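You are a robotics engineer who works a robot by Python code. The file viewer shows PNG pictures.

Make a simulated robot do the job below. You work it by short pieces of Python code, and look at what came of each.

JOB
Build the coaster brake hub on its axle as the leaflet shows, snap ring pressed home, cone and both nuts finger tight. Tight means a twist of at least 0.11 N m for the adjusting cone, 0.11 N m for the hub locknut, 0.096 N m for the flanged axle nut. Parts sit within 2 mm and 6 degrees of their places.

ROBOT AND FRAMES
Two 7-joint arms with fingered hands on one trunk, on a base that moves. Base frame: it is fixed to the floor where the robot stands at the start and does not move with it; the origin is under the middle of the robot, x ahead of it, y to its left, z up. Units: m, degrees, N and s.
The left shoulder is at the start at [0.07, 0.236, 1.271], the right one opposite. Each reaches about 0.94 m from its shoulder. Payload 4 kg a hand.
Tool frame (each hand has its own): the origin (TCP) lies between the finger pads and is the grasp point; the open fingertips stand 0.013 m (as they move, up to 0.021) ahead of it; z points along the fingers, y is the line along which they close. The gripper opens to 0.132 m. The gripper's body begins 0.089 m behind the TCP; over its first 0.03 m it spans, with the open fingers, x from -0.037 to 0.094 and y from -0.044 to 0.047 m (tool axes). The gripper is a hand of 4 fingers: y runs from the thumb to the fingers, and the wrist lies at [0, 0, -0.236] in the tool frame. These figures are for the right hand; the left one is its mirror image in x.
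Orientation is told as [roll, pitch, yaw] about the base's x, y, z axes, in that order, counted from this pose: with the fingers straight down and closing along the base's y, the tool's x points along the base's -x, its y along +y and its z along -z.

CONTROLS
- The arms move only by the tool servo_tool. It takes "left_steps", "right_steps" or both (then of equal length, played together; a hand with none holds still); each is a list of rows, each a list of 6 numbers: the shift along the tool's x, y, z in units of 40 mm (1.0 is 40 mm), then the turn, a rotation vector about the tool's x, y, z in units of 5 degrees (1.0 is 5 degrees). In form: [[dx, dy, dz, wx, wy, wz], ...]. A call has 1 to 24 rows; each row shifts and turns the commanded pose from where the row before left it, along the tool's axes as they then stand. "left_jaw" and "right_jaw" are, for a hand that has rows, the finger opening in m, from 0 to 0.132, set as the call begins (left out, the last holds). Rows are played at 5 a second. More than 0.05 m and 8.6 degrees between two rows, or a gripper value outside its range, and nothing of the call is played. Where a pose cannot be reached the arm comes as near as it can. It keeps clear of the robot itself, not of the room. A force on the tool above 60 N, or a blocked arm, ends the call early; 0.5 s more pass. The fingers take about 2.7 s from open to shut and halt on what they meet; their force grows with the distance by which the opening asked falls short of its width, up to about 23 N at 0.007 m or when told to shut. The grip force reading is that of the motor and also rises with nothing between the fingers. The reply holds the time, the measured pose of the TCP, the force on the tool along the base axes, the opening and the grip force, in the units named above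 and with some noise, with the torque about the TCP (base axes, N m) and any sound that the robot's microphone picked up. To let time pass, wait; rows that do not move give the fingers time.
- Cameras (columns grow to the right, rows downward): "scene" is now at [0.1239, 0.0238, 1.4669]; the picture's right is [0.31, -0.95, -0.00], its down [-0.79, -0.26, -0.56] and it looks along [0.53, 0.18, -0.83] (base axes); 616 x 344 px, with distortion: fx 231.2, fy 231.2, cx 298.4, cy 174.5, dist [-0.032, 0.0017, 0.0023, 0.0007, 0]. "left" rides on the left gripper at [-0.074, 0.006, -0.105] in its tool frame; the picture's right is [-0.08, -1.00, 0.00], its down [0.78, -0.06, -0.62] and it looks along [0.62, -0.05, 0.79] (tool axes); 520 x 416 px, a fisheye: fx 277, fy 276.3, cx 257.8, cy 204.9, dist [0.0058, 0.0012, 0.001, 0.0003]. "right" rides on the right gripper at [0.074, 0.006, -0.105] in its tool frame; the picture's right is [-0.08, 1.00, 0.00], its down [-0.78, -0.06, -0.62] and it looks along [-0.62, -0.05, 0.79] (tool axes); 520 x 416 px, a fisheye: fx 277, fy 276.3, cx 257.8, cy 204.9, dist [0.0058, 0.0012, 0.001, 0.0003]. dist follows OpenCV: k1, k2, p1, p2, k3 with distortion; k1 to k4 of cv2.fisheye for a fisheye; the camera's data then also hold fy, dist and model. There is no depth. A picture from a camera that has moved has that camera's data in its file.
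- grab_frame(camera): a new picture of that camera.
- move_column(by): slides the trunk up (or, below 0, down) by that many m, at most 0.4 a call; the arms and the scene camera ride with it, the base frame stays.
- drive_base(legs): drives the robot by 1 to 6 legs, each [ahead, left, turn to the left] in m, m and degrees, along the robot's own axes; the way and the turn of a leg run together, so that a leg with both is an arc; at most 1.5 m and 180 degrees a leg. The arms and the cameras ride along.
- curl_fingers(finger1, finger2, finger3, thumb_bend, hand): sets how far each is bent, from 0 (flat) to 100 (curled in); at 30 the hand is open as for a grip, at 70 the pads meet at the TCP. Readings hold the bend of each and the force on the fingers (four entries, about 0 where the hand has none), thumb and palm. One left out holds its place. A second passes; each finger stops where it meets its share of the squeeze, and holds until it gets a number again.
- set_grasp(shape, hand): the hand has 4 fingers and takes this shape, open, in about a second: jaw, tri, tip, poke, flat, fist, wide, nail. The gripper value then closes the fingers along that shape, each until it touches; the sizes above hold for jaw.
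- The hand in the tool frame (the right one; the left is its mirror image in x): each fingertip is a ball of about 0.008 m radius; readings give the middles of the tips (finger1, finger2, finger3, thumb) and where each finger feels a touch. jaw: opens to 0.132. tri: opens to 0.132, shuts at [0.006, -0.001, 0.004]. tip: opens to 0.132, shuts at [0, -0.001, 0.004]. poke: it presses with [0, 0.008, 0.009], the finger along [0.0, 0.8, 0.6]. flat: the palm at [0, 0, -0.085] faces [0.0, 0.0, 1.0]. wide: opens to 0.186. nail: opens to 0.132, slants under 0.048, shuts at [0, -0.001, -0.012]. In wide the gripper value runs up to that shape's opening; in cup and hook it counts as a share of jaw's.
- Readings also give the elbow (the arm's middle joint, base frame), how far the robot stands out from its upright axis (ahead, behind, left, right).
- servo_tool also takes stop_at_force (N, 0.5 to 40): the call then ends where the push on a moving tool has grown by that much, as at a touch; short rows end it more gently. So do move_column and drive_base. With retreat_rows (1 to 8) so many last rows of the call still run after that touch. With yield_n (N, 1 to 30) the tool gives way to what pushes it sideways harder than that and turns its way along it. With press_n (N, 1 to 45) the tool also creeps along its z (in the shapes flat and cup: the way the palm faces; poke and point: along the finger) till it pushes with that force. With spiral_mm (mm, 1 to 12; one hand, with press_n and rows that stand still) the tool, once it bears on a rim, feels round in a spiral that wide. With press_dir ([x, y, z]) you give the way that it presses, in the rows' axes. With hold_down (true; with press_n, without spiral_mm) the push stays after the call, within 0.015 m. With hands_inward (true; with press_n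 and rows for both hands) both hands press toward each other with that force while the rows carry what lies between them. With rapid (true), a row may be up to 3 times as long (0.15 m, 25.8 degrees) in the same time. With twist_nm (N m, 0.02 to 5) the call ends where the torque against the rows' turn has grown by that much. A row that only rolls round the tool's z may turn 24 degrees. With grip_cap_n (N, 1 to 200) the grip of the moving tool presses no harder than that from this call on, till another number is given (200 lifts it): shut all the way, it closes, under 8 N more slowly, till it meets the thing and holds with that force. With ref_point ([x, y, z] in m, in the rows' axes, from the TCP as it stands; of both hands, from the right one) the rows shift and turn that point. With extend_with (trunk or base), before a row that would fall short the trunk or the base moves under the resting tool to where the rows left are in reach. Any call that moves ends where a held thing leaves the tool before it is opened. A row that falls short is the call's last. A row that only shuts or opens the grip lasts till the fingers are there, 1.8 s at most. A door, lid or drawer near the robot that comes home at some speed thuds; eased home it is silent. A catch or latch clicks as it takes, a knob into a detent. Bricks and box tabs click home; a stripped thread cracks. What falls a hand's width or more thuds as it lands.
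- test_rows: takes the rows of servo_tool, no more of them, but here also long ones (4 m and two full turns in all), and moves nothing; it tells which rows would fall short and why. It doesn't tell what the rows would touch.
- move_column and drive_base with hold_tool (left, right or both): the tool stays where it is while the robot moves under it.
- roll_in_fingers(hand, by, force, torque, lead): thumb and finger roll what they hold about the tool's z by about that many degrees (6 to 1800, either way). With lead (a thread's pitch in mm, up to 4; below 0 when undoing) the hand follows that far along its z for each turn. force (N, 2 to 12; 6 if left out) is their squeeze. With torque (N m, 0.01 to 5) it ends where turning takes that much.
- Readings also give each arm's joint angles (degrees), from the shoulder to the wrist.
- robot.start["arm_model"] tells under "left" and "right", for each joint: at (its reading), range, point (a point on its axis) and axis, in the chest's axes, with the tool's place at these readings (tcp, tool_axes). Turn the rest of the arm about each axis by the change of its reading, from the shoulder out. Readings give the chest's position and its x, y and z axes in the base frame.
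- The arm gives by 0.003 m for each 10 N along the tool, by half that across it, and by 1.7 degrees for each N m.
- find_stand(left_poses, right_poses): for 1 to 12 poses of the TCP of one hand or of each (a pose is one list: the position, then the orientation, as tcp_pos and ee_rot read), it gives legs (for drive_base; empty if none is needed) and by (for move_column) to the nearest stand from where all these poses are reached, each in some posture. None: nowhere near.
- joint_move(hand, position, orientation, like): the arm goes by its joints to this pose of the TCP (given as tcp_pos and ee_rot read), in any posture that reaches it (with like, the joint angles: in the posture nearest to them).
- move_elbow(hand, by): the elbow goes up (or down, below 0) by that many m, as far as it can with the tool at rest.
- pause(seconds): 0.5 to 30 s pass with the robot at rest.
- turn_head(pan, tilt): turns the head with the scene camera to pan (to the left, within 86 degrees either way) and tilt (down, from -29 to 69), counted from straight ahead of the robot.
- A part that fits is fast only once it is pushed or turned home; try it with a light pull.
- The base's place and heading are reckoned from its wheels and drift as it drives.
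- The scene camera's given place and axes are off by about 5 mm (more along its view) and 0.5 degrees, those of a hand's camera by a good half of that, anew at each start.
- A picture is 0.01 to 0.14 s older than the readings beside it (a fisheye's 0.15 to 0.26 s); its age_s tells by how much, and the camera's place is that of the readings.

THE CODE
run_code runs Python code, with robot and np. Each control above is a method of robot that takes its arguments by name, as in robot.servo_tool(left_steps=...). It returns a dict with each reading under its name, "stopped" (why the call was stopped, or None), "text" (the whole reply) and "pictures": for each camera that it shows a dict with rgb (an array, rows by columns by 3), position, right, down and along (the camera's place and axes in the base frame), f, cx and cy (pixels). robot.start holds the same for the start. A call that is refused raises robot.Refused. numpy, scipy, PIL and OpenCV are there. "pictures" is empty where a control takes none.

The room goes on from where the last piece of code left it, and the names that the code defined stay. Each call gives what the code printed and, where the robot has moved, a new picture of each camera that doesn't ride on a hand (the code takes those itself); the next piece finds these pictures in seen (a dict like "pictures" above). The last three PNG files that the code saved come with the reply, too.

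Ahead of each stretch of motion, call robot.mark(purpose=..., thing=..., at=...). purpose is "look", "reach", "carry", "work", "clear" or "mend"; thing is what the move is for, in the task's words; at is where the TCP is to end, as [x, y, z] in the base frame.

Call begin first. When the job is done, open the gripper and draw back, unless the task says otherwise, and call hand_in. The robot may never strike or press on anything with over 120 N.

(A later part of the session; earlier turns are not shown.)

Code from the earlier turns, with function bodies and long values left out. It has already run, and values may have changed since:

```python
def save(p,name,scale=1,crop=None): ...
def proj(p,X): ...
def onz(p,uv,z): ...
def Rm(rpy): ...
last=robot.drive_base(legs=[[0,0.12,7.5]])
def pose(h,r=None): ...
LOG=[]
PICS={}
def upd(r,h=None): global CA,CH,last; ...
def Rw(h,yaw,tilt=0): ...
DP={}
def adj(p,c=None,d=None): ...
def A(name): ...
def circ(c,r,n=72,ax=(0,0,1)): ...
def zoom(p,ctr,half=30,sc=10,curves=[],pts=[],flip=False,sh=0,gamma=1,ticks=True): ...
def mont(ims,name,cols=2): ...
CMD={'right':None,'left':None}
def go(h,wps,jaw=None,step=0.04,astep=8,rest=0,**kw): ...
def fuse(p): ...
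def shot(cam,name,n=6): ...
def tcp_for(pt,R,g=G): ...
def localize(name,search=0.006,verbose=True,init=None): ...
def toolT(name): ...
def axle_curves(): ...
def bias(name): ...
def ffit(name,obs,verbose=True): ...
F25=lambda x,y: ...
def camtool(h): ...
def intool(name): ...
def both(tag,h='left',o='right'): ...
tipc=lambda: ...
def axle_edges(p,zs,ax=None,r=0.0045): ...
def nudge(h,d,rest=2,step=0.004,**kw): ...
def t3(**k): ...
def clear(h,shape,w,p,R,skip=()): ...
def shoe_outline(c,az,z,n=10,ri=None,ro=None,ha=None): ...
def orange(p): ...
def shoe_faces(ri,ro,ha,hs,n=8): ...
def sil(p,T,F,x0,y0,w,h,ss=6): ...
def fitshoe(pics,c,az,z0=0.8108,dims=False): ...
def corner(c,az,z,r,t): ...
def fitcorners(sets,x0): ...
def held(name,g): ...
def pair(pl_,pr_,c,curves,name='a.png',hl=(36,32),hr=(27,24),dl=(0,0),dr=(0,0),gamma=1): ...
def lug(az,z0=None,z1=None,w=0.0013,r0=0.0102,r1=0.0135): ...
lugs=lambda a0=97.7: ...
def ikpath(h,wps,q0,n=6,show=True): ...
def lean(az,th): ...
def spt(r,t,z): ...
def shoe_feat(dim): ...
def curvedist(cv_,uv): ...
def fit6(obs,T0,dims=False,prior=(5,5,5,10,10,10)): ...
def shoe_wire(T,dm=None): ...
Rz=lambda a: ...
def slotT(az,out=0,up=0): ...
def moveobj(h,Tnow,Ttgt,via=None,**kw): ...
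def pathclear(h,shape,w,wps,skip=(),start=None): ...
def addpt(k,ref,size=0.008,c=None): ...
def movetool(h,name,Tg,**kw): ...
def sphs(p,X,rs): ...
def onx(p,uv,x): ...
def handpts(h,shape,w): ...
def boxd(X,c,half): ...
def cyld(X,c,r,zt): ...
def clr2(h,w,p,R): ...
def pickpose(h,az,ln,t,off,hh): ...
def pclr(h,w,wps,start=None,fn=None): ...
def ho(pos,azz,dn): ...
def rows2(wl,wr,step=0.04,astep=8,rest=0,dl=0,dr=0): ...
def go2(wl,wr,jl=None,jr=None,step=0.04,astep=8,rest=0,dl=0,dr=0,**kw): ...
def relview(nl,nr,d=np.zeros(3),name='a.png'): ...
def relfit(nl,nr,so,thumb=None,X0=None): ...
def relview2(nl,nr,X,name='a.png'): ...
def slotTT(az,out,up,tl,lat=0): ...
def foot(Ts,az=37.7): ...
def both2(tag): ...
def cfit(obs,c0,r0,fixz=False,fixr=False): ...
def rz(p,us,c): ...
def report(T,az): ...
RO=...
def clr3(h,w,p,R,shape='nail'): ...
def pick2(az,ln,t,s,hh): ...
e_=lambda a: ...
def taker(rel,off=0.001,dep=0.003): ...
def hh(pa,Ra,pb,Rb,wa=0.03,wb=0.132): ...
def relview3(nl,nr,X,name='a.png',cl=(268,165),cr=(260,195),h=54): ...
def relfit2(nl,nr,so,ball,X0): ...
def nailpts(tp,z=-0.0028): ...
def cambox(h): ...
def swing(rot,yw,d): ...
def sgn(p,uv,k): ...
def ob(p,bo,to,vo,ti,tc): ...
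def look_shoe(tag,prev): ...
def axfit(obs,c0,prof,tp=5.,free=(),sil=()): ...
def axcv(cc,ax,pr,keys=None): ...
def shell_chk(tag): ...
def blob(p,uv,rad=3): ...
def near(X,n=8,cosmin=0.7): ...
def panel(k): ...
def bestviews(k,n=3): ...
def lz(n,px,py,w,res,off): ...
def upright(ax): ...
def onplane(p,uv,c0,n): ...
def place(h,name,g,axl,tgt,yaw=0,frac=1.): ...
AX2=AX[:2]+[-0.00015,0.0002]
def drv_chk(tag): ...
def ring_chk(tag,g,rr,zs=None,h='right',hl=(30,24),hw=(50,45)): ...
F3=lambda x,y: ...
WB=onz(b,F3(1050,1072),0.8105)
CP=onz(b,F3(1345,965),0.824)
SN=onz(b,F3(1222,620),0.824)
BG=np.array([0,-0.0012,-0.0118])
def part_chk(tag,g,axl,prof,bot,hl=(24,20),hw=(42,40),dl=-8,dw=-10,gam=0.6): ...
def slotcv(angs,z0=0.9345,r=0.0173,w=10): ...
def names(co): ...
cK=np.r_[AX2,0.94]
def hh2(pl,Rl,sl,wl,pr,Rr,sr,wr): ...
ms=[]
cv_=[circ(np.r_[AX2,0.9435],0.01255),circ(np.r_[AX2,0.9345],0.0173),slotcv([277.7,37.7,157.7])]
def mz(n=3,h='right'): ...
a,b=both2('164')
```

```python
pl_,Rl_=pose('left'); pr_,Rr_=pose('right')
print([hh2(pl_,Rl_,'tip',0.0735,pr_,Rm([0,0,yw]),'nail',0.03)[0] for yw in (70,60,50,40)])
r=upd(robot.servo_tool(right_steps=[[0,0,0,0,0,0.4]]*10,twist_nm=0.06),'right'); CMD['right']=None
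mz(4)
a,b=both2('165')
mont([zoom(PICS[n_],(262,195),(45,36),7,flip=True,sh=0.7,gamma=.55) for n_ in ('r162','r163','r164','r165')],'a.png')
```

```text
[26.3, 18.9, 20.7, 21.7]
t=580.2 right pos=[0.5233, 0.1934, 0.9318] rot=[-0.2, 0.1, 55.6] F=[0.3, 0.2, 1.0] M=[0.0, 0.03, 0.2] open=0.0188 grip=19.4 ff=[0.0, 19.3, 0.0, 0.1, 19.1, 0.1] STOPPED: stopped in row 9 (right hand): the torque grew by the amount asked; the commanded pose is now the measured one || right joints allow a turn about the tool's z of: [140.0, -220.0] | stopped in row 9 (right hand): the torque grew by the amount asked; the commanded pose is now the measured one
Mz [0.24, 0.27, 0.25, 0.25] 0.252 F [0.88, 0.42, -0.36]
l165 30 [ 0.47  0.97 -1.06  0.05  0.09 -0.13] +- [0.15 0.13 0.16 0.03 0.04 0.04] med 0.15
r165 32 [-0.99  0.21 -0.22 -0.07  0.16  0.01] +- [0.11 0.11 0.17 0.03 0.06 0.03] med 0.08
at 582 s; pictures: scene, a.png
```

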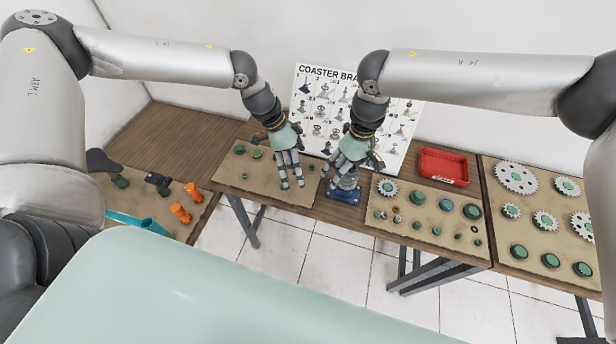

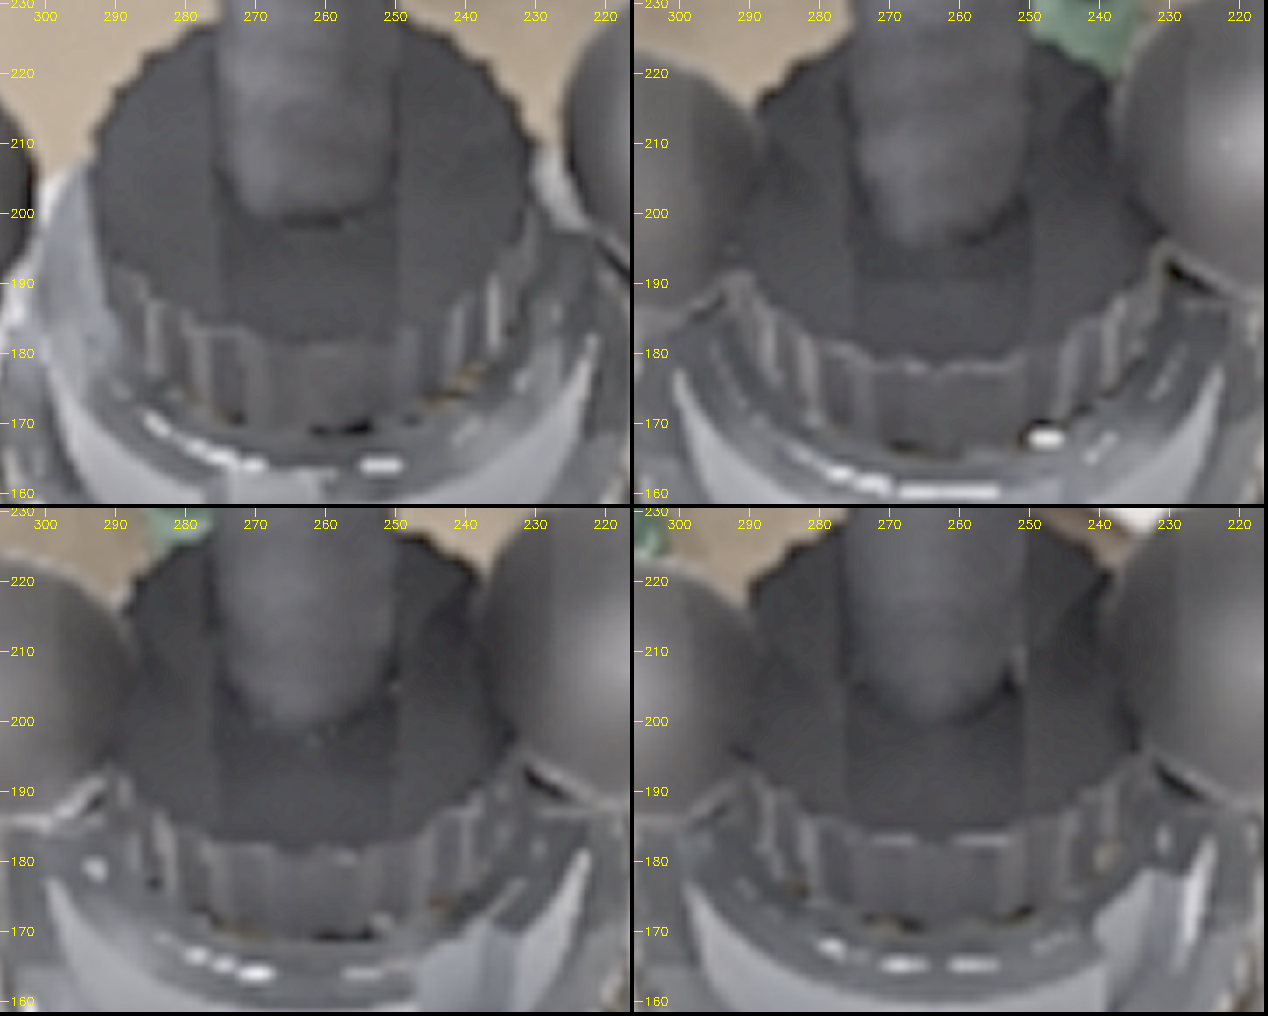

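```python
print(RO); print(WB,CP,SN)
s_=shot('scene','s166')
s_=adj(s_) if False else s_
save(s_,'a.png',scale=6,crop=(350,140,616,300))
def hp_sq(h,w):
    P_=handpts(h,'nail',w); ex_=[]
    for x in (-0.0225,0.0225):
        for s in np.linspace(0,1,5): ex_.append(np.r_[x,0.078*(1-s)+0.103*s,0.003*(1-s)-0.012*s,0.008])
    return P_,np.array(ex_)
for yw in range(-40,280,10):
    Rr=Rw('right',yw,0); p_=np.r_[WB[:2],0.809-0.003]
    o=clr3('right',0.032,p_,Rr); o.pop('mat'); k=sorted(o,key=o.get)[:2]; print(yw,[(x_,o[x_]) for x_ in k])
```

```text
{'sprocket': (0.5848, 0.0658, 0.037, 0.831), 'shell': (0.5986, -0.0334, 0.033, 0.8805), 'pegS': (0.4857, 0.0694, 0.0105, 0.826), 'swash': (0.4903, 0.0498, 0.0125, 0.824), 'nut': (0.5268, 0.0227, 0.01, 0.8135), 'fnut': (0.4913, 0.0125, 0.0105, 0.834), 'sret': (0.5005, -0.0477, 0.0135, 0.828), 'pegE': (0.509, -0.1064, 0.011, 0.828)}
[ 0.5662 -0.214   0.8105] [ 0.6186 -0.2026  0.824 ] [ 0.6105 -0.1266  0.824 ]
-40 [('leaf', 39.6), ('shell', 40.3)]
-30 [('shell', 36.9), ('pegE', 50.3)]
-20 [('pegE', 36.9), ('shell', 40.9)]
-10 [('pegE', 19.6), ('shell', 37.8)]
0 [('pegE', 3.4), ('shell', 38.0)]
10 [('pegE', -2.1), ('shell', 45.3)]
20 [('pegE', 10.2), ('sret', 53.4)]
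30 [('pegE', -1.7), ('sret', 52.3)]
40 [('pegE', 2.5), ('sret', 58.6)]
50 [('pegE', 18.5), ('sret', 70.8)]
60 [('pegE', 35.8), ('leaf', 78.1)]
70 [('pegE', 49.5), ('leaf', 75.2)]
80 [('pegE', 62.7), ('leaf', 73.5)]
90 [('leaf', 72.9), ('pegE', 75.8)]
100 [('leaf', 73.5), ('pegE', 88.3)]
110 [('leaf', 75.3), ('pegE', 99.4)]
120 [('leaf', 78.2), ('pegE', 100.3)]
130 [('leaf', 82.1), ('pegE', 92.8)]
140 [('pegE', 84.6), ('leaf', 87.0)]
150 [('pegE', 76.0), ('shell', 83.3)]
160 [('pegE', 67.6), ('shell', 81.4)]
170 [('pegE', 59.8), ('shell', 82.2)]
180 [('pegE', 53.4), ('leaf', 80.4)]
190 [('pegE', 49.2), ('leaf', 77.0)]
200 [('pegE', 47.6), ('leaf', 62.9)]
210 [('pegE', 49.0), ('leaf', 50.2)]
220 [('leaf', 39.5), ('pegE', 53.1)]
230 [('leaf', 30.9), ('pegE', 59.4)]
240 [('leaf', 24.8), ('shell', 64.4)]
250 [('leaf', 21.4), ('shell', 60.4)]
260 [('leaf', 20.8), ('shell', 59.8)]
270 [('leaf', 22.9), ('shell', 62.7)]
at 582 s; pictures: a.png
```

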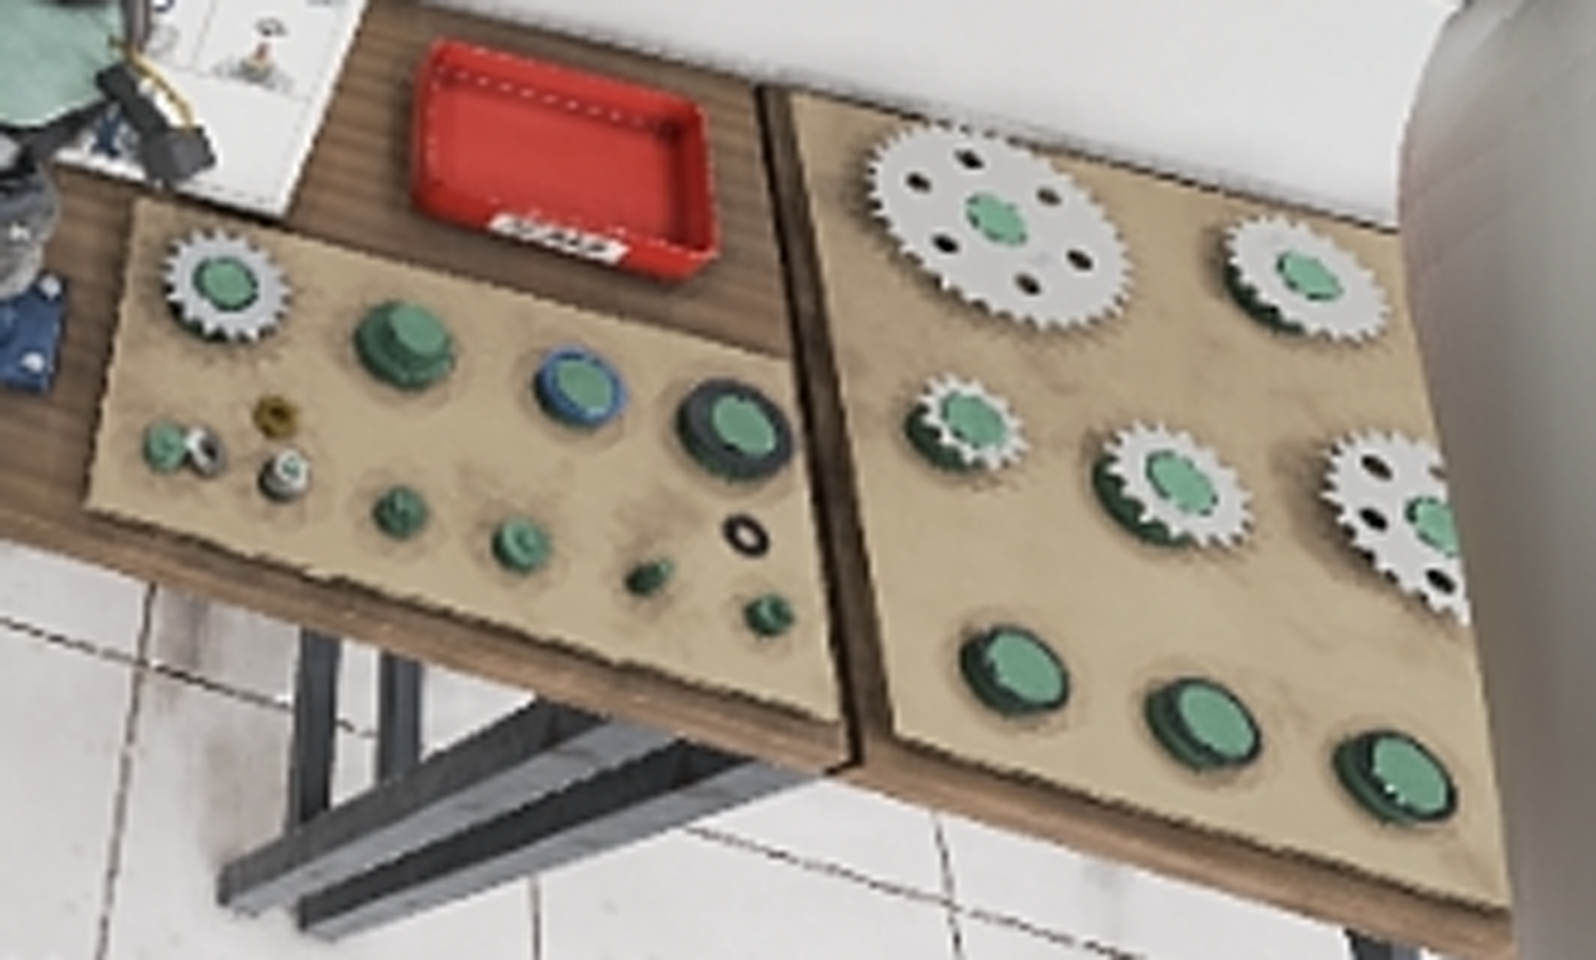

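```python
for i,L_ in enumerate(LOG):
    if L_['t']<110:
        h='left'
        print(i,L_['t'],L_[h+'_shape'],L_[h+'_tcp_pos'],L_[h+'_ee_rot'],L_[h+'_force'],L_[h+'_opening'],L_[h+'_finger forces'],L_[h+'_fingertips'][0],L_[h+'_fingertips'][1],L_[h+'_fingertips'][3],(L_['stopped'] or '')[:40])
```

```text
27.0 tip [0.5207, 0.6045, 0.8288] [0.2, 27.8, 102.9] [0.4, 0.6, 0.5] 0.0544 [0.0, 0.0, 0.0, 0.0, 0.0, 0.1] [-0.0236, 0.1006, -0.0111] [-0.0004, 0.035, 0.0052] [-0.0002, -0.0375, 0.0031] 
15 29.1 tip [0.5206, 0.6046, 0.8289] [0.2, 27.8, 103.0] [0.2, 0.0, -0.3] 0.0381 [0.1, 5.5, 0.0, 0.1, 5.5, 0.0] [-0.0228, 0.0852, 0.0006] [0.0, 0.0252, 0.0056] [-0.0001, -0.0297, 0.0028] 
16 33.5 tip [0.5207, 0.1936, 0.9864] [0.0, 28.1, 102.5] [-0.3, 0.4, -0.4] 0.038 [0.0, 5.3, 0.1, 0.0, 5.0, 0.0] [-0.0231, 0.0818, 0.0036] [0.0, 0.0252, 0.0056] [-0.0001, -0.0297, 0.0028] 
17 35.4 tip [0.5215, 0.1947, 0.8822] [0.0, 28.1, 102.4] [-1.0, 0.2, 0.0] 0.038 [0.0, 5.2, 0.1, 0.0, 5.2, 0.0] [-0.0231, 0.0818, 0.0036] [0.0, 0.0252, 0.0056] [-0.0001, -0.0297, 0.0028] 
18 37.0 tip [0.522, 0.194, 0.8681] [0.0, 28.1, 102.4] [0.1, -0.1, 0.0] 0.038 [0.0, 5.7, 0.1, 0.0, 6.0, 0.0] [-0.0231, 0.0818, 0.0036] [0.0, 0.0252, 0.0056] [-0.0001, -0.0297, 0.0028] stopped in row 5 (left hand): the force 
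19 38.9 tip [0.5218, 0.194, 0.8679] [0.0, 28.1, 102.4] [-1.1, 0.0, -0.8] 0.0517 [0.0, 0.0, 0.0, 0.0, 0.1, 0.0] [-0.022, 0.1002, -0.0097] [0.0001, 0.0332, 0.0049] [-0.0006, -0.036, 0.0028] 
20 41.8 tip [0.4441, 0.5614, 0.9001] [-0.1, 0.5, 103.0] [0.1, -0.2, -0.1] 0.0517 [0.1, 0.0, 0.0, 0.0, 0.0, 0.0] [-0.0228, 0.1014, -0.0127] [0.0001, 0.0332, 0.0049] [-0.0006, -0.036, 0.0028] 
21 42.7 nail [0.4438, 0.5609, 0.9003] [0.1, 0.2, 103.0] [0.6, -0.3, -0.4] 0.1318 [0.0, 0.0, 0.1, 0.0, 0.0, 0.0] [-0.0228, 0.1014, -0.0127] [0.0004, 0.0727, 0.0055] [0.0005, -0.0707, 0.0054] 
22 45.5 nail [0.439, 0.5811, 0.8381] [0.1, 0.2, 103.1] [-0.5, 0.5, 0.2] 0.0329 [0.0, 0.0, 0.0, 0.0, 0.0, 0.0] [-0.0225, 0.0995, -0.0094] [0.0004, 0.0223, -0.0106] [0.0007, -0.0283, -0.0123] 
23 47.7 nail [0.4387, 0.5818, 0.8126] [-0.2, 0.2, 44.9] [0.5, -0.3, 0.2] 0.0286 [0.1, 0.1, 0.0, 0.1, 0.1, 0.0] [-0.0236, 0.1017, -0.0116] [-0.0002, 0.0231, -0.011] [-0.0003, -0.0245, -0.0125] 
24 49.0 nail [0.4378, 0.5801, 0.8068] [-0.3, 0.1, 45.0] [-0.1, 0.1, -0.1] 0.0286 [0.0, 0.1, 0.1, 0.0, 0.0, 0.0] [-0.0236, 0.1017, -0.0116] [-0.0002, 0.0231, -0.011] [-0.0003, -0.0245, -0.0125] 
25 51.5 nail [0.4392, 0.5806, 0.8055] [-0.3, 0.1, 45.0] [-0.7, -1.3, 3.6] 0.0001 [0.0, 0.0, 1.0, 0.0, 0.1, 0.0] [-0.023, 0.0877, -0.0006] [-0.0002, 0.0026, -0.0115] [0.0008, -0.0112, -0.0133] 
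26 53.0 nail [0.4354, 0.5844, 0.8075] [0.2, 0.0, 44.9] [-1.5, 1.0, 1.7] 0.0342 [0.0, 1.9, 0.1, 0.1, 0.1, 0.0] [-0.0235, 0.1034, -0.0112] [-0.0001, 0.0268, -0.0116] [0.0006, -0.0255, -0.0113] 
27 54.7 nail [0.4243, 0.5922, 0.8074] [0.2, 0.0, 44.9] [-0.3, 0.3, 0.8] 0.0305 [0.0, 0.0, 0.0, 0.1, 1.2, 0.0] [-0.0235, 0.1034, -0.0112] [-0.0003, 0.0228, -0.0106] [0.0006, -0.0255, -0.0113] 
28 56.1 nail [0.4244, 0.5922, 0.8073] [0.1, -0.2, 44.9] [-0.5, -1.0, 1.9] 0.0305 [0.0, 1.3, 0.1, 0.0, 1.5, 0.0] [-0.0235, 0.1034, -0.0112] [-0.0003, 0.0228, -0.0106] [-0.0007, -0.025, -0.0124] 
29 57.2 nail [0.4257, 0.5915, 0.8068] [0.1, -0.2, 44.9] [-0.8, -1.2, 4.9] 0.0127 [0.0, 3.3, 0.1, 0.1, 3.9, 0.1] [-0.0235, 0.1034, -0.0112] [0.0002, 0.012, -0.0115] [-0.0004, -0.0186, -0.0127] 
30 58.3 nail [0.4257, 0.5916, 0.8066] [0.1, -0.2, 44.9] [0.1, 0.4, 3.8] 0.0114 [0.0, 5.8, 0.0, 0.0, 7.9, 0.0] [-0.0228, 0.0905, -0.0021] [0.0002, 0.012, -0.0115] [0.0003, -0.0177, -0.0123] 
31 59.4 nail [0.4239, 0.593, 0.8287] [0.2, -0.1, 45.0] [0.8, -0.4, 0.0] 0.0112 [0.0, 4.3, 0.1, 0.1, 4.3, 0.0] [-0.0228, 0.0905, -0.0021] [0.0002, 0.012, -0.0115] [-0.0001, -0.0186, -0.0122] 
32 63.2 nail [0.521, 0.1934, 0.9727] [0.1, 0.1, 99.5] [-0.4, -0.5, -0.5] 0.0107 [0.1, 4.6, 0.1, 0.0, 4.6, 0.0] [-0.0228, 0.0905, -0.0021] [0.0006, 0.0122, -0.0102] [0.0006, -0.0161, -0.0131] 
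33 64.1 nail [0.5201, 0.1921, 0.9673] [0.2, 0.1, 99.5] [0.2, 0.2, 1.0] 0.0094 [0.0, 4.6, 0.0, 0.0, 4.6, 0.0] [-0.0228, 0.0905, -0.0021] [0.0006, 0.0122, -0.0102] [-0.0003, -0.0177, -0.0121] 
34 64.9 nail [0.5202, 0.1892, 0.9669] [0.2, 0.1, 99.5] [0.0, -0.4, 0.1] 0.0094 [0.0, 4.6, 0.0, 0.0, 4.6, 0.1] [-0.0228, 0.0905, -0.0021] [0.0006, 0.0122, -0.0102] [-0.0003, -0.0177, -0.0121] 
35 68.5 nail [0.5199, 0.1902, 0.896] [0.2, 0.1, 99.5] [0.4, -0.2, 0.6] 0.0087 [0.0, 7.3, 0.0, 0.0, 5.7, 0.1] [-0.0228, 0.0905, -0.0021] [-0.0001, 0.0097, -0.0105] [0.0003, -0.0169, -0.0121] 
36 70.4 nail [0.5198, 0.19, 0.8961] [0.2, 0.1, 99.5] [0.0, 0.4, 0.0] 0.0252 [0.0, 0.1, 0.0, 0.1, 0.1, 0.0] [-0.0232, 0.1, -0.0104] [-0.0002, 0.0207, -0.0095] [0.0003, -0.0235, -0.0121] 
37 73.2 nail [0.512, 0.3265, 0.844] [0.1, -0.1, 125.9] [-0.5, 0.3, -0.5] 0.0252 [0.1, 0.0, 0.0, 0.0, 0.0, 0.0] [-0.0231, 0.1003, -0.0092] [-0.0002, 0.0207, -0.0095] [0.0003, -0.0235, -0.0121] 
38 75.1 nail [0.5138, 0.3248, 0.809] [0.1, -0.1, 125.9] [-1.1, -0.2, -0.7] 0.0252 [0.1, 0.0, 0.1, 0.0, 0.0, 0.0] [-0.0231, 0.1003, -0.0092] [-0.0002, 0.0207, -0.0095] [0.0003, -0.0235, -0.0121] 
39 76.7 nail [0.5132, 0.3249, 0.8072] [0.5, -0.1, 125.9] [-1.4, -0.5, 2.9] 0.0101 [2.3, 4.2, 0.0, 0.1, 4.1, 0.0] [-0.0239, 0.0961, -0.0065] [-0.0001, 0.0122, -0.011] [0.0002, -0.0164, -0.0117] 
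40 77.9 nail [0.514, 0.3228, 0.844] [0.2, 0.1, 125.9] [-0.4, -0.8, 0.6] 0.0103 [0.0, 4.0, 0.1, 0.0, 4.1, 0.0] [-0.023, 0.0915, -0.003] [-0.0001, 0.0122, -0.011] [0.0001, -0.0172, -0.012] 
41 80.5 nail [0.5196, 0.1909, 0.9713] [0.2, 0.0, 99.8] [0.5, -0.3, 0.4] 0.0103 [0.0, 3.8, 0.0, 0.0, 3.9, 0.1] [-0.023, 0.0915, -0.003] [-0.0001, 0.0122, -0.011] [0.0001, -0.0172, -0.012] 
42 84.4 nail [0.521, 0.1898, 0.8926] [0.3, 0.0, 99.8] [-0.2, -1.0, 0.0] 0.0099 [0.1, 3.7, 0.0, 0.1, 3.6, 0.0] [-0.023, 0.0915, -0.003] [0.0, 0.0108, -0.0101] [0.0001, -0.0172, -0.012] 
43 86.2 nail [0.5212, 0.1899, 0.893] [0.3, 0.0, 99.8] [-0.2, 0.6, -0.4] 0.0298 [0.0, 0.0, 0.1, 0.1, 0.1, 0.0] [-0.0228, 0.1024, -0.0122] [-0.0004, 0.0234, -0.0099] [0.0002, -0.0244, -0.0122] 
44 90.9 nail [0.4572, 0.5963, 0.8425] [0.0, 0.0, -173.0] [0.4, 0.5, 0.4] 0.0298 [0.1, 0.0, 0.0, 0.0, 0.0, 0.1] [-0.0228, 0.1024, -0.0122] [-0.0004, 0.0234, -0.0099] [0.0002, -0.0244, -0.0122] 
45 93.4 nail [0.4582, 0.5968, 0.8067] [0.0, 0.0, -173.0] [-0.3, -0.5, 0.7] 0.0308 [0.0, 0.1, 0.0, 0.0, 0.4, 0.0] [-0.0228, 0.1024, -0.0122] [0.0004, 0.0241, -0.0107] [0.0002, -0.0244, -0.0122] stopped in row 7 (left hand): the force 
46 94.4 nail [0.4583, 0.5967, 0.8063] [0.0, 0.0, -173.0] [-0.9, 0.0, 4.2] 0.0319 [0.0, 2.0, 0.0, 0.0, 1.8, 0.1] [-0.0228, 0.1024, -0.0122] [0.0004, 0.0241, -0.0107] [0.0, -0.0263, -0.0134] 
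47 96.1 nail [0.4583, 0.5946, 0.8076] [0.7, 0.0, -173.1] [-0.2, 0.0, 5.1] 0.0162 [2.4, 3.5, 2.1, 0.0, 3.7, 0.0] [-0.023, 0.0972, -0.0069] [0.0001, 0.015, -0.011] [0.0001, -0.0196, -0.013] 
48 97.7 nail [0.4575, 0.5973, 0.84] [-0.7, -0.2, -172.7] [0.5, 1.0, -0.2] 0.0159 [0.1, 3.8, 0.0, 0.1, 3.8, 0.0] [-0.0235, 0.0922, -0.0033] [0.0001, 0.015, -0.011] [-0.0007, -0.0185, -0.0138] 
49 103.0 nail [0.5103, 0.2028, 0.9078] [-87.1, -85.6, 64.8] [1.3, -0.1, -0.5] 0.0139 [0.1, 5.1, 0.0, 0.1, 4.9, 0.0] [-0.0235, 0.0922, -0.0033] [0.0002, 0.0144, -0.0101] [-0.0007, -0.0185, -0.0138] 
50 104.3 nail [0.5096, 0.2041, 0.9089] [-86.0, -85.6, 63.8] [0.0, 0.6, -0.6] 0.0139 [0.0, 5.3, 0.0, 0.1, 4.9, 0.0] [-0.0235, 0.0922, -0.0033] [0.0002, 0.0144, -0.0101] [-0.0007, -0.0185, -0.0138] 
51 106.0 nail [0.5167, 0.1973, 0.8835] [-63.5, -87.0, 42.3] [-0.3, 0.0, -0.5] 0.0139 [0.0, 5.7, 0.0, 0.1, 5.8, 0.0] [-0.0235, 0.0922, -0.0033] [0.0, 0.0145, -0.0112] [0.0001, -0.0189, -0.0124] 
52 107.3 nail [0.5184, 0.1962, 0.8815] [-62.4, -86.8, 41.3] [-0.9, 1.6, 0.1] 0.0144 [0.0, 6.3, 0.1, 0.0, 6.7, 0.1] [-0.0235, 0.0922, -0.0033] [0.0, 0.0145, -0.0112] [0.0001, -0.0189, -0.0124] stopped in row 4 (left hand): the force 
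53 108.3 nail [0.5182, 0.196, 0.8815] [-62.6, -87.0, 41.4] [-0.5, 2.1, 0.3] 0.0145 [0.0, 6.6, 0.0, 0.1, 6.4, 0.1] [-0.0235, 0.0922, -0.0033] [0.0, 0.0145, -0.0112] [0.0001, -0.0189, -0.0124] stopped in row 2 (left hand): the force 
54 109.4 nail [0.5182, 0.1962, 0.8814] [-64.1, -86.9, 42.7] [0.2, -0.4, 2.5] 0.0144 [0.0, 5.8, 0.0, 0.1, 7.0, 0.0] [-0.0235, 0.0922, -0.0033] [-0.0004, 0.0128, -0.011] [0.0001, -0.0189, -0.0124]
at 582 s; pictures: none, as the robot has not moved
```

```python
s_=localize('s166') if False else PICS['s166']
def sp(u,v,z): return onz(s_,[350+(u+0.5)/6-0.5,140+(v+0.5)/6-0.5],z)
for nm,(u,v,z) in dict(WB=(746,535,0.8105),CP=(742,424,0.83),SN=(582,385,0.83),pegR=(770,610,0.828),pegK=(655,570,0.834),pegE=(523,540,0.826),spk=(227,283,0.831),nut=(275,415,0.8135),o1=(968,417,0.83),o2=(1018,665,0.83),o3=(1180,480,0.83),o4=(997,216,0.83),trayA=(675,283,0.80),trayB=(415,215,0.80),matc=(838,718,0.809),matc2=(790,358,0.809),m2=(893,733,0.809)).items():
    print(nm,sp(u,v,z).round(4))
```

```text
WB [ 0.5684 -0.204   0.8105]
CP [ 0.6182 -0.1883  0.83  ]
SN [ 0.6053 -0.1103  0.83  ]
pegR [ 0.5211 -0.2068  0.828 ]
pegK [ 0.5142 -0.1515  0.834 ]
pegE [ 0.507  -0.0949  0.826 ]
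spk [0.5846 0.0718 0.831 ]
nut [0.529  0.0274 0.8135]
o1 [ 0.6748 -0.2973  0.83  ]
o2 [ 0.5426 -0.3152  0.83  ]
o3 [ 0.6842 -0.3983  0.83  ]
o4 [ 0.8241 -0.3181  0.83  ]
trayA [ 0.7204 -0.1651  0.8   ]
trayB [ 0.7021 -0.0214  0.8   ]
matc [ 0.4916 -0.25    0.809 ]
matc2 [ 0.6892 -0.2223  0.809 ]
m2 [ 0.4953 -0.2742  0.809 ]
at 582 s; pictures: none, as the robot has not moved
```

```python
for n_ in PICS:
    p=PICS[n_]
    if p.get('cam')=='right' and p['position'][1]<-0.05: print(n_,p['position'].round(3),p['along'].round(2),n_ in DP)
```

```text
r86 [ 0.591 -0.106  1.029] [-0.04  0.62 -0.79] True
r87 [ 0.591 -0.107  1.029] [-0.04  0.62 -0.79] True
r89 [ 0.591 -0.107  1.029] [-0.04  0.62 -0.79] True
r90 [ 0.591 -0.107  1.029] [-0.04  0.62 -0.79] True
r96 [ 0.557 -0.074  0.993] [-0.03  0.86  0.52] False
r97 [ 0.544 -0.05   0.998] [-0.03  0.86  0.52] False
r123 [ 0.603 -0.107  1.021] [-0.04  0.61 -0.79] True
r124 [ 0.604 -0.109  0.981] [-0.04  0.61 -0.79] True
r144 [ 0.501 -0.122  0.941] [-0.03  0.62 -0.79] True
r145 [ 0.503 -0.122  0.925] [-0.03  0.62 -0.79] True
r146 [ 0.503 -0.122  0.941] [-0.03  0.62 -0.79] False
r151 [ 0.522 -0.239  0.955] [-0.04  0.62 -0.79] True
r152 [ 0.518 -0.238  0.923] [-0.04  0.62 -0.79] True
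at 582 s; pictures: none, as the robot has not moved
```

```python
ob={'pegE':(0.509,-0.1064,0.011,0.822),'SN':(0.611,-0.1255,0.022,0.822),'CP':(0.619,-0.202,0.026,0.826),'WB':(0.5662,-0.214,0.011,0.8105),'pegR':(0.524,-0.219,0.009,0.822),'pegK':(0.5155,-0.164,0.007,0.82)}
cvs=[np.r_[circ((x,y,z),r_,48),circ((x,y,0.809),r_,48)] for x,y,r_,z in ob.values()]
mont([zoom(A('r151'),(200,130),(200,130),4,cvs,flip=True,ticks=True),zoom(A('r152'),(200,150),(200,110),4,cvs,flip=True)],'a.png',cols=1)
```

```text
at 582 s; pictures: none, as the robot has not moved
```

```python
mont([zoom(A('r151'),(230,170),(230,170),4,cvs,flip=True,ticks=True)],'a.png',cols=1)
mont([zoom(A('r152'),(230,170),(230,170),4,cvs,flip=True,ticks=True)],'b.png',cols=1)
```

```text
at 582 s; pictures: a.png, b.png
```

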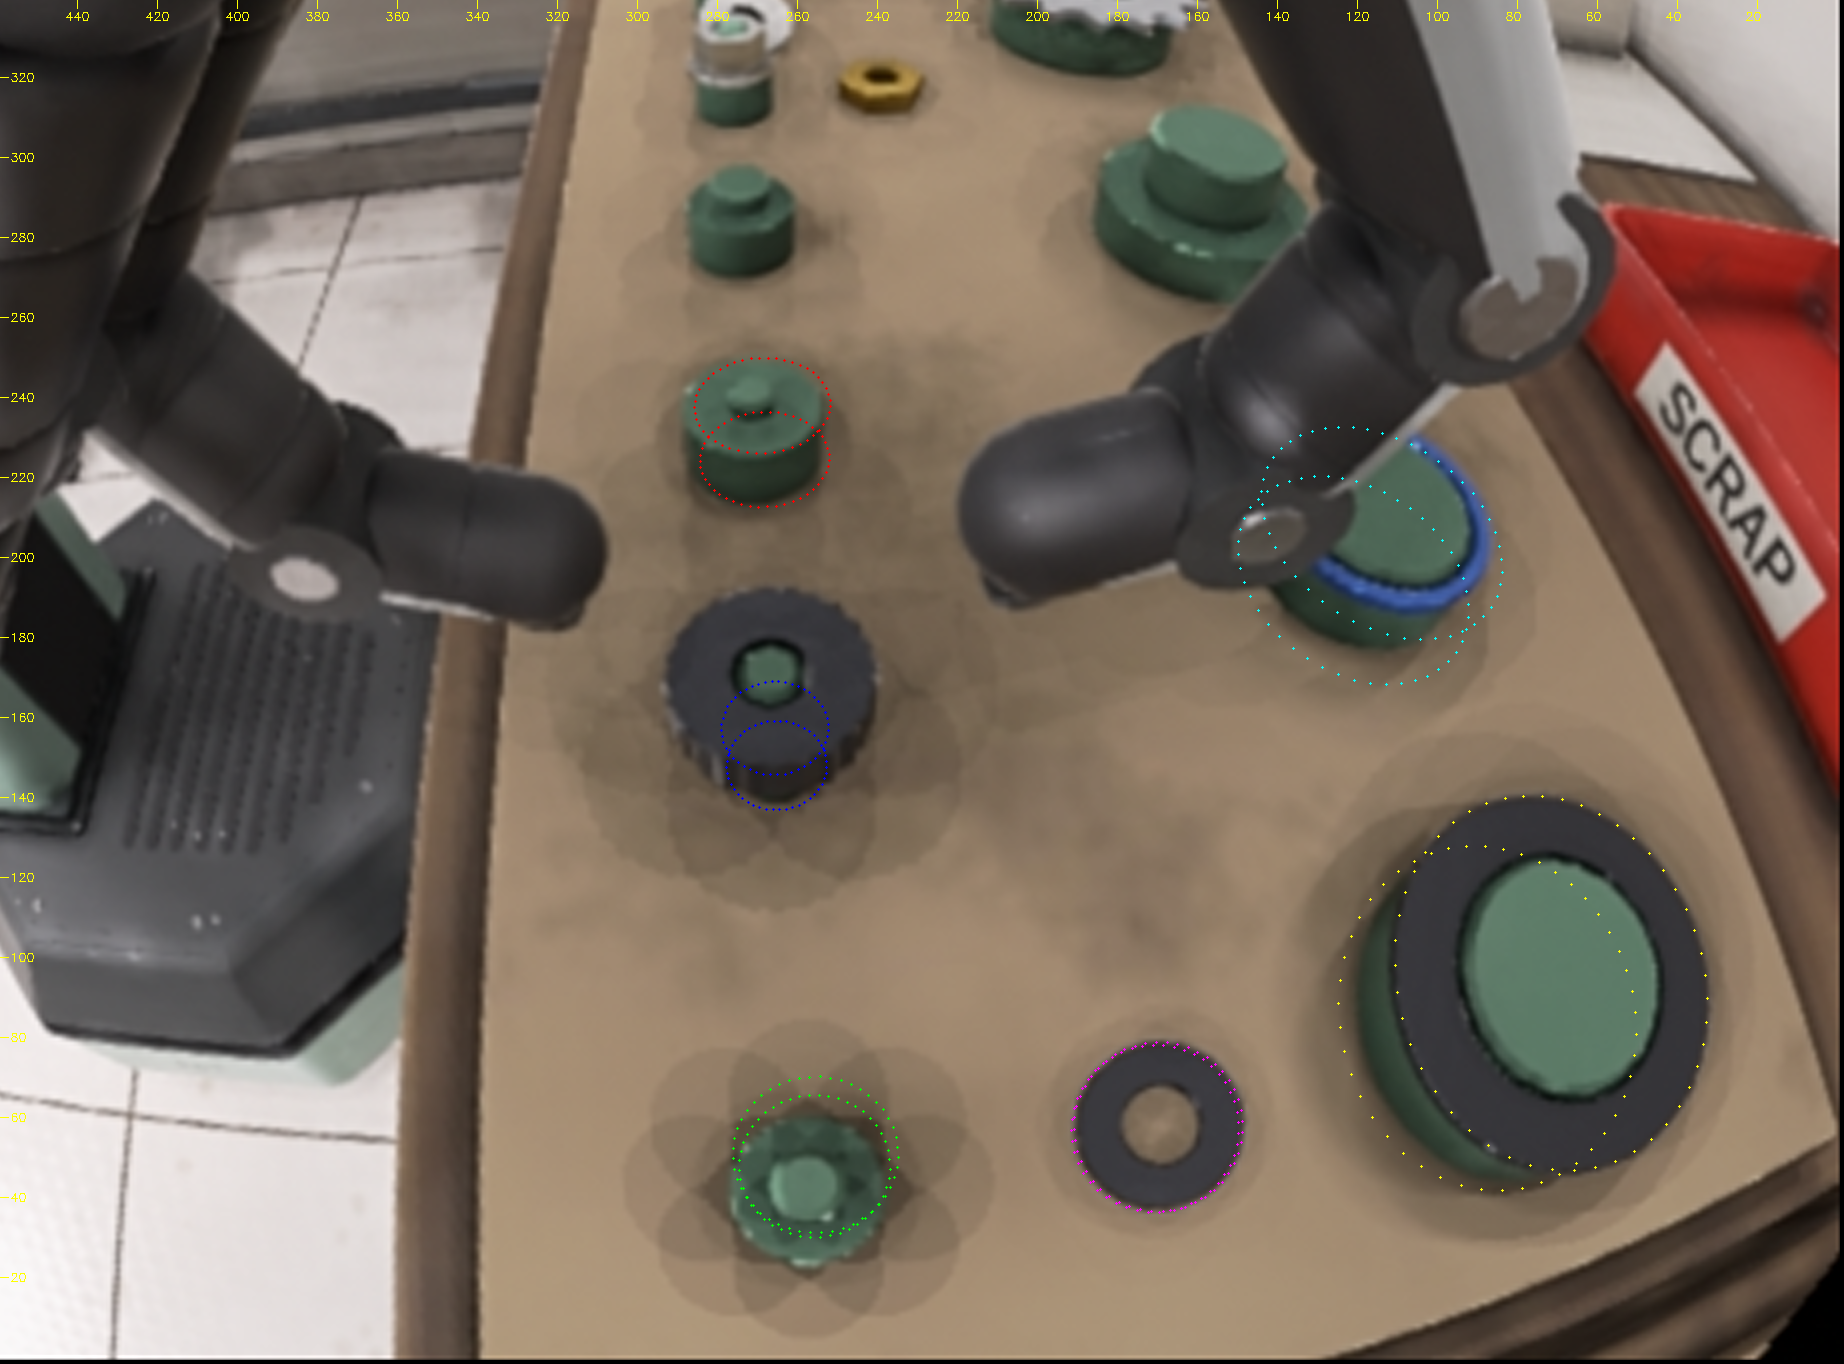

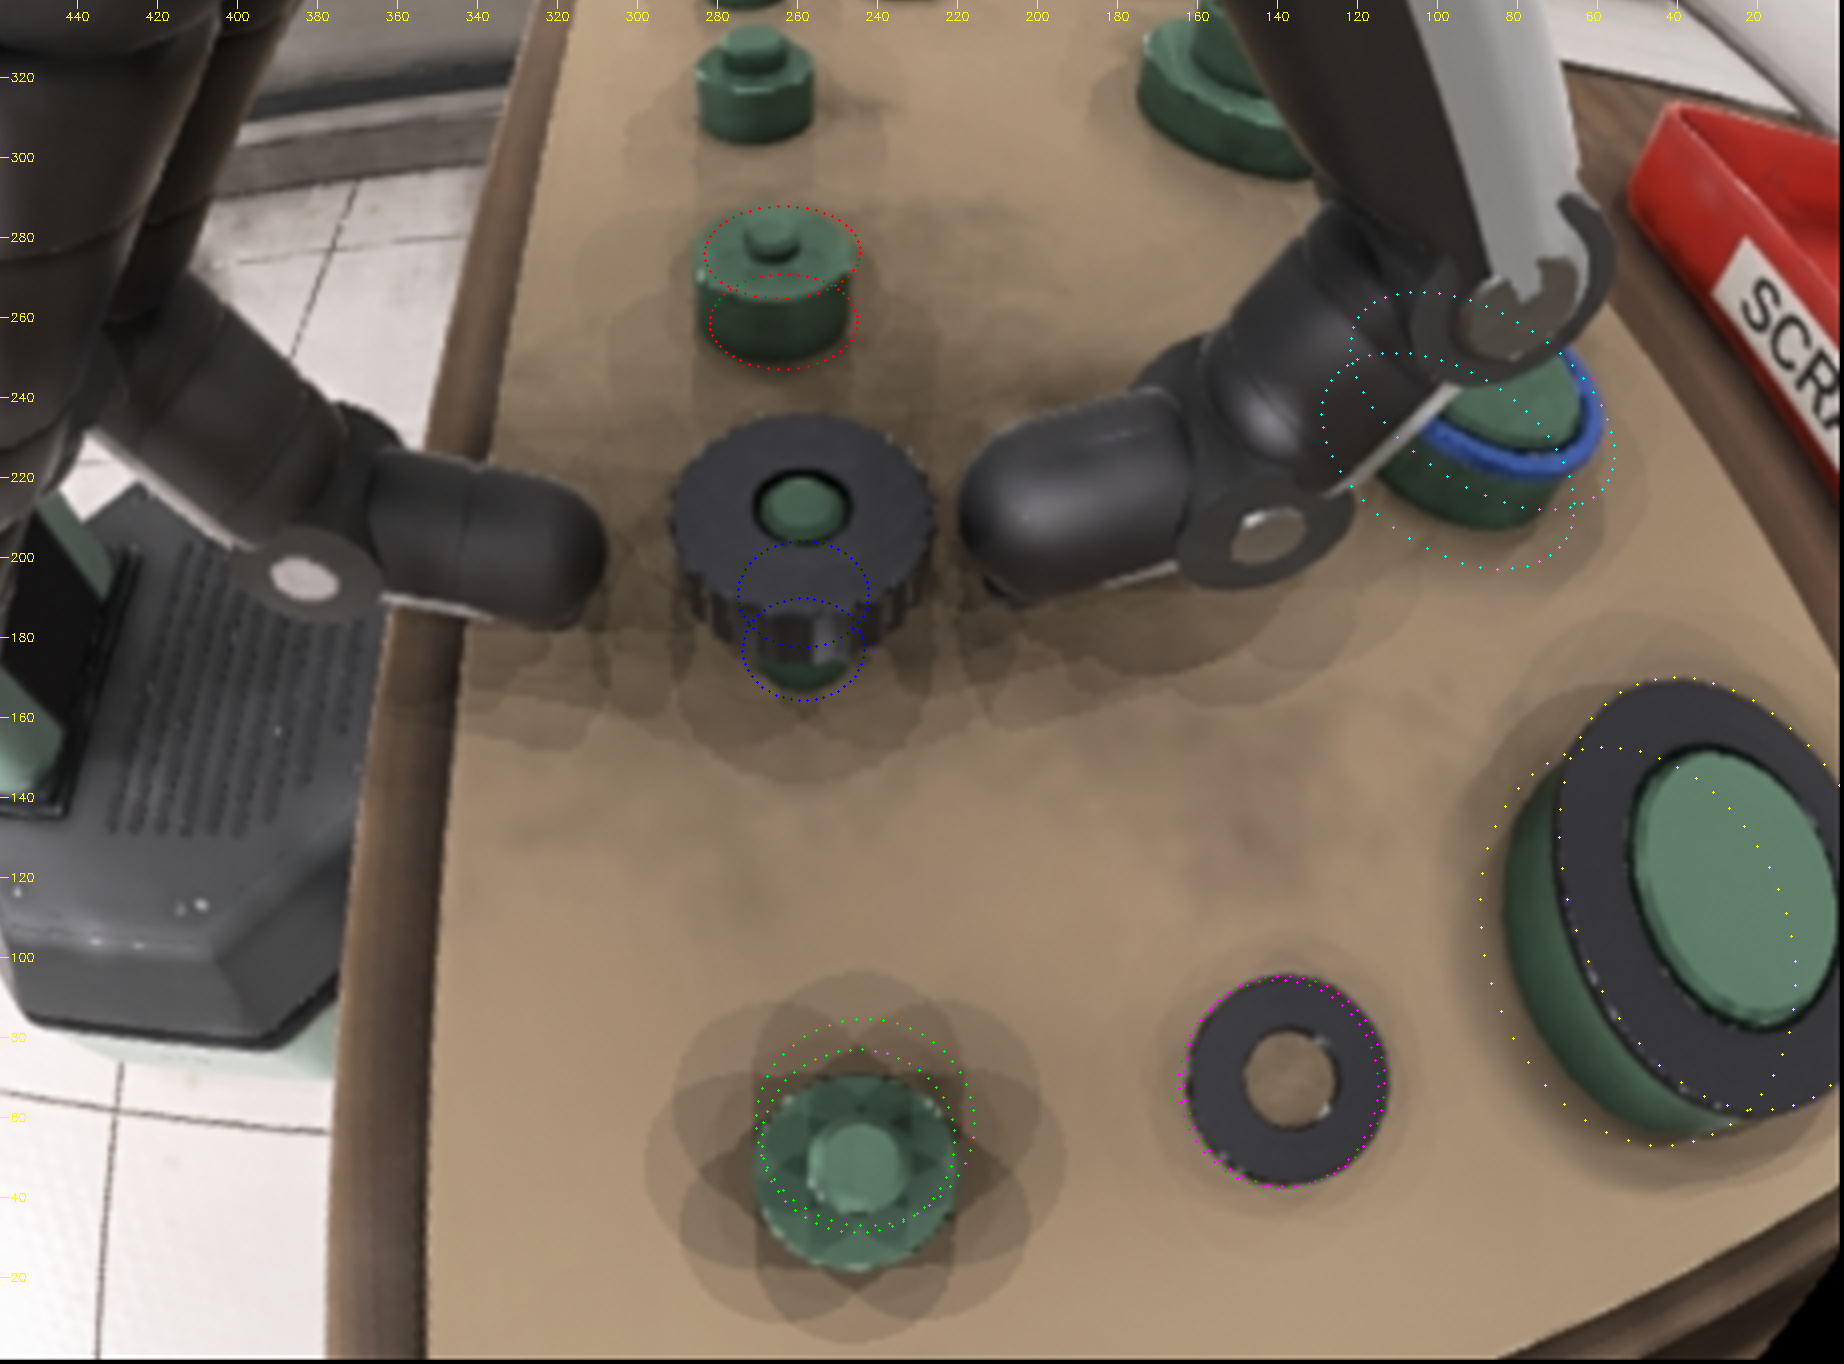

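```python
RO.pop('shell',None); RO.update({'pegSh':(0.5986,-0.0334,0.027,0.838),'sret':(0.5005,-0.0477,0.0105,0.828),'pegE':(0.508,-0.1064,0.0108,0.826),'pegK':(0.5155,-0.164,0.0065,0.835),'pegR':(0.523,-0.223,0.0085,0.828),'cap':(0.619,-0.202,0.026,0.830),'snap':(0.611,-0.1255,0.0195,0.828),'o2':(0.543,-0.326,0.024,0.832),'o1':(0.675,-0.308,0.029,0.832)})
for yw in (-3,-2,-1,0,1):
    Rr=Rw('right',yw,0); o=clr3('right',0.031,np.r_[WB[:2],0.806]-Rr@[0,-0.002,0],Rr); o.pop('mat'); print(yw,[(x_,o[x_]) for x_ in sorted(o,key=o.get)[:3]])
robot.mark(purpose='clear',thing='adjusting cone',at=[0.523,0.193,0.985])
pr_,Rr_=pose('right')
r=go('right',[(pr_+[0,0,0.0003],Rr_)],jaw=0.031,rest=3)
RW=Rw('right',-1,0); pW=np.r_[WB[:2],0.834]-RW@[0,-0.002,0]
go('right',[(pr_+[0,0,0.018],Rr_,0.009),(pr_+[0,0,0.052],Rr_,0.02)])
robot.mark(purpose='reach',thing='black washer',at=[float(v) for v in pW-[0,0,0.028]])
go('right',[(np.array([0.54,0.05,0.982]),Rw('right',25,0)),(np.array([0.563,-0.19,0.875]),RW),(pW,RW,0.016)],rest=2)
a,b=both2('167')
cvs=[circ(WB,0.011),circ(WB,0.005),circ(np.r_[CP[:2],0.826],0.026)]
mont([zoom(b,proj(b,WB),(110,80),4,cvs,flip=True),zoom(a,proj(a,WB),(27,20),16,cvs,flip=True)],'a.png')
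```

```text
-3 [('snap', 0.6), ('pegE', 8.3), ('pegK', 14.3)]
-2 [('snap', 1.8), ('pegE', 6.7), ('pegK', 13.1)]
-1 [('snap', 3.1), ('pegE', 5.1), ('pegK', 11.9)]
0 [('pegE', 3.6), ('snap', 4.4), ('pegK', 10.7)]
1 [('pegE', 2.1), ('snap', 5.7), ('pegK', 9.4)]
t=584.2 right pos=[0.5237, 0.1933, 0.9322] rot=[-0.1, 0.1, 55.3] F=[0.0, 0.9, 0.2] M=[-0.02, -0.05, 0.01] open=0.0322 grip=0.1 ff=[0.0, 0.0, 0.0, 0.0, 0.0, 0.0] || right joints allow a turn about the tool's z of: [140.0, -220.0]
   read-cmd [ 0.5 -0.1  0.1  0.1 -0.1 -0.3]
t=585.5 right pos=[0.5216, 0.1916, 0.9832] rot=[-0.1, 0.1, 55.3] F=[0.4, 0.3, -0.3] M=[0.0, 0.01, -0.01] open=0.0322 grip=0.0 ff=[0.0, 0.1, 0.1, 0.1, 0.1, 0.0] || right joints allow a turn about the tool's z of: [140.0, -220.0]
   read-cmd [-1.6 -1.8 -0.6  0.1 -0.1 -0.3]
t=589.3 right pos=[0.5631, -0.2127, 0.834] rot=[0.1, -0.2, 6.6] F=[0.1, -0.6, -0.1] M=[0.05, -0.03, -0.01] open=0.0322 grip=0.1 ff=[0.1, 0.0, 0.1, 0.0, 0.0, 0.0] || right joints allow a turn about the tool's z of: [140.0, -210.0]
   read-cmd [-2.9 -0.7  0.   0.1 -0.2 -0.1]
l167 31 [ 1.12 -0.1  -1.47  0.1   0.07 -0.11] +- [0.14 0.12 0.16 0.03 0.04 0.04] med 0.15
no features
at 589 s; pictures: scene, a.png
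```

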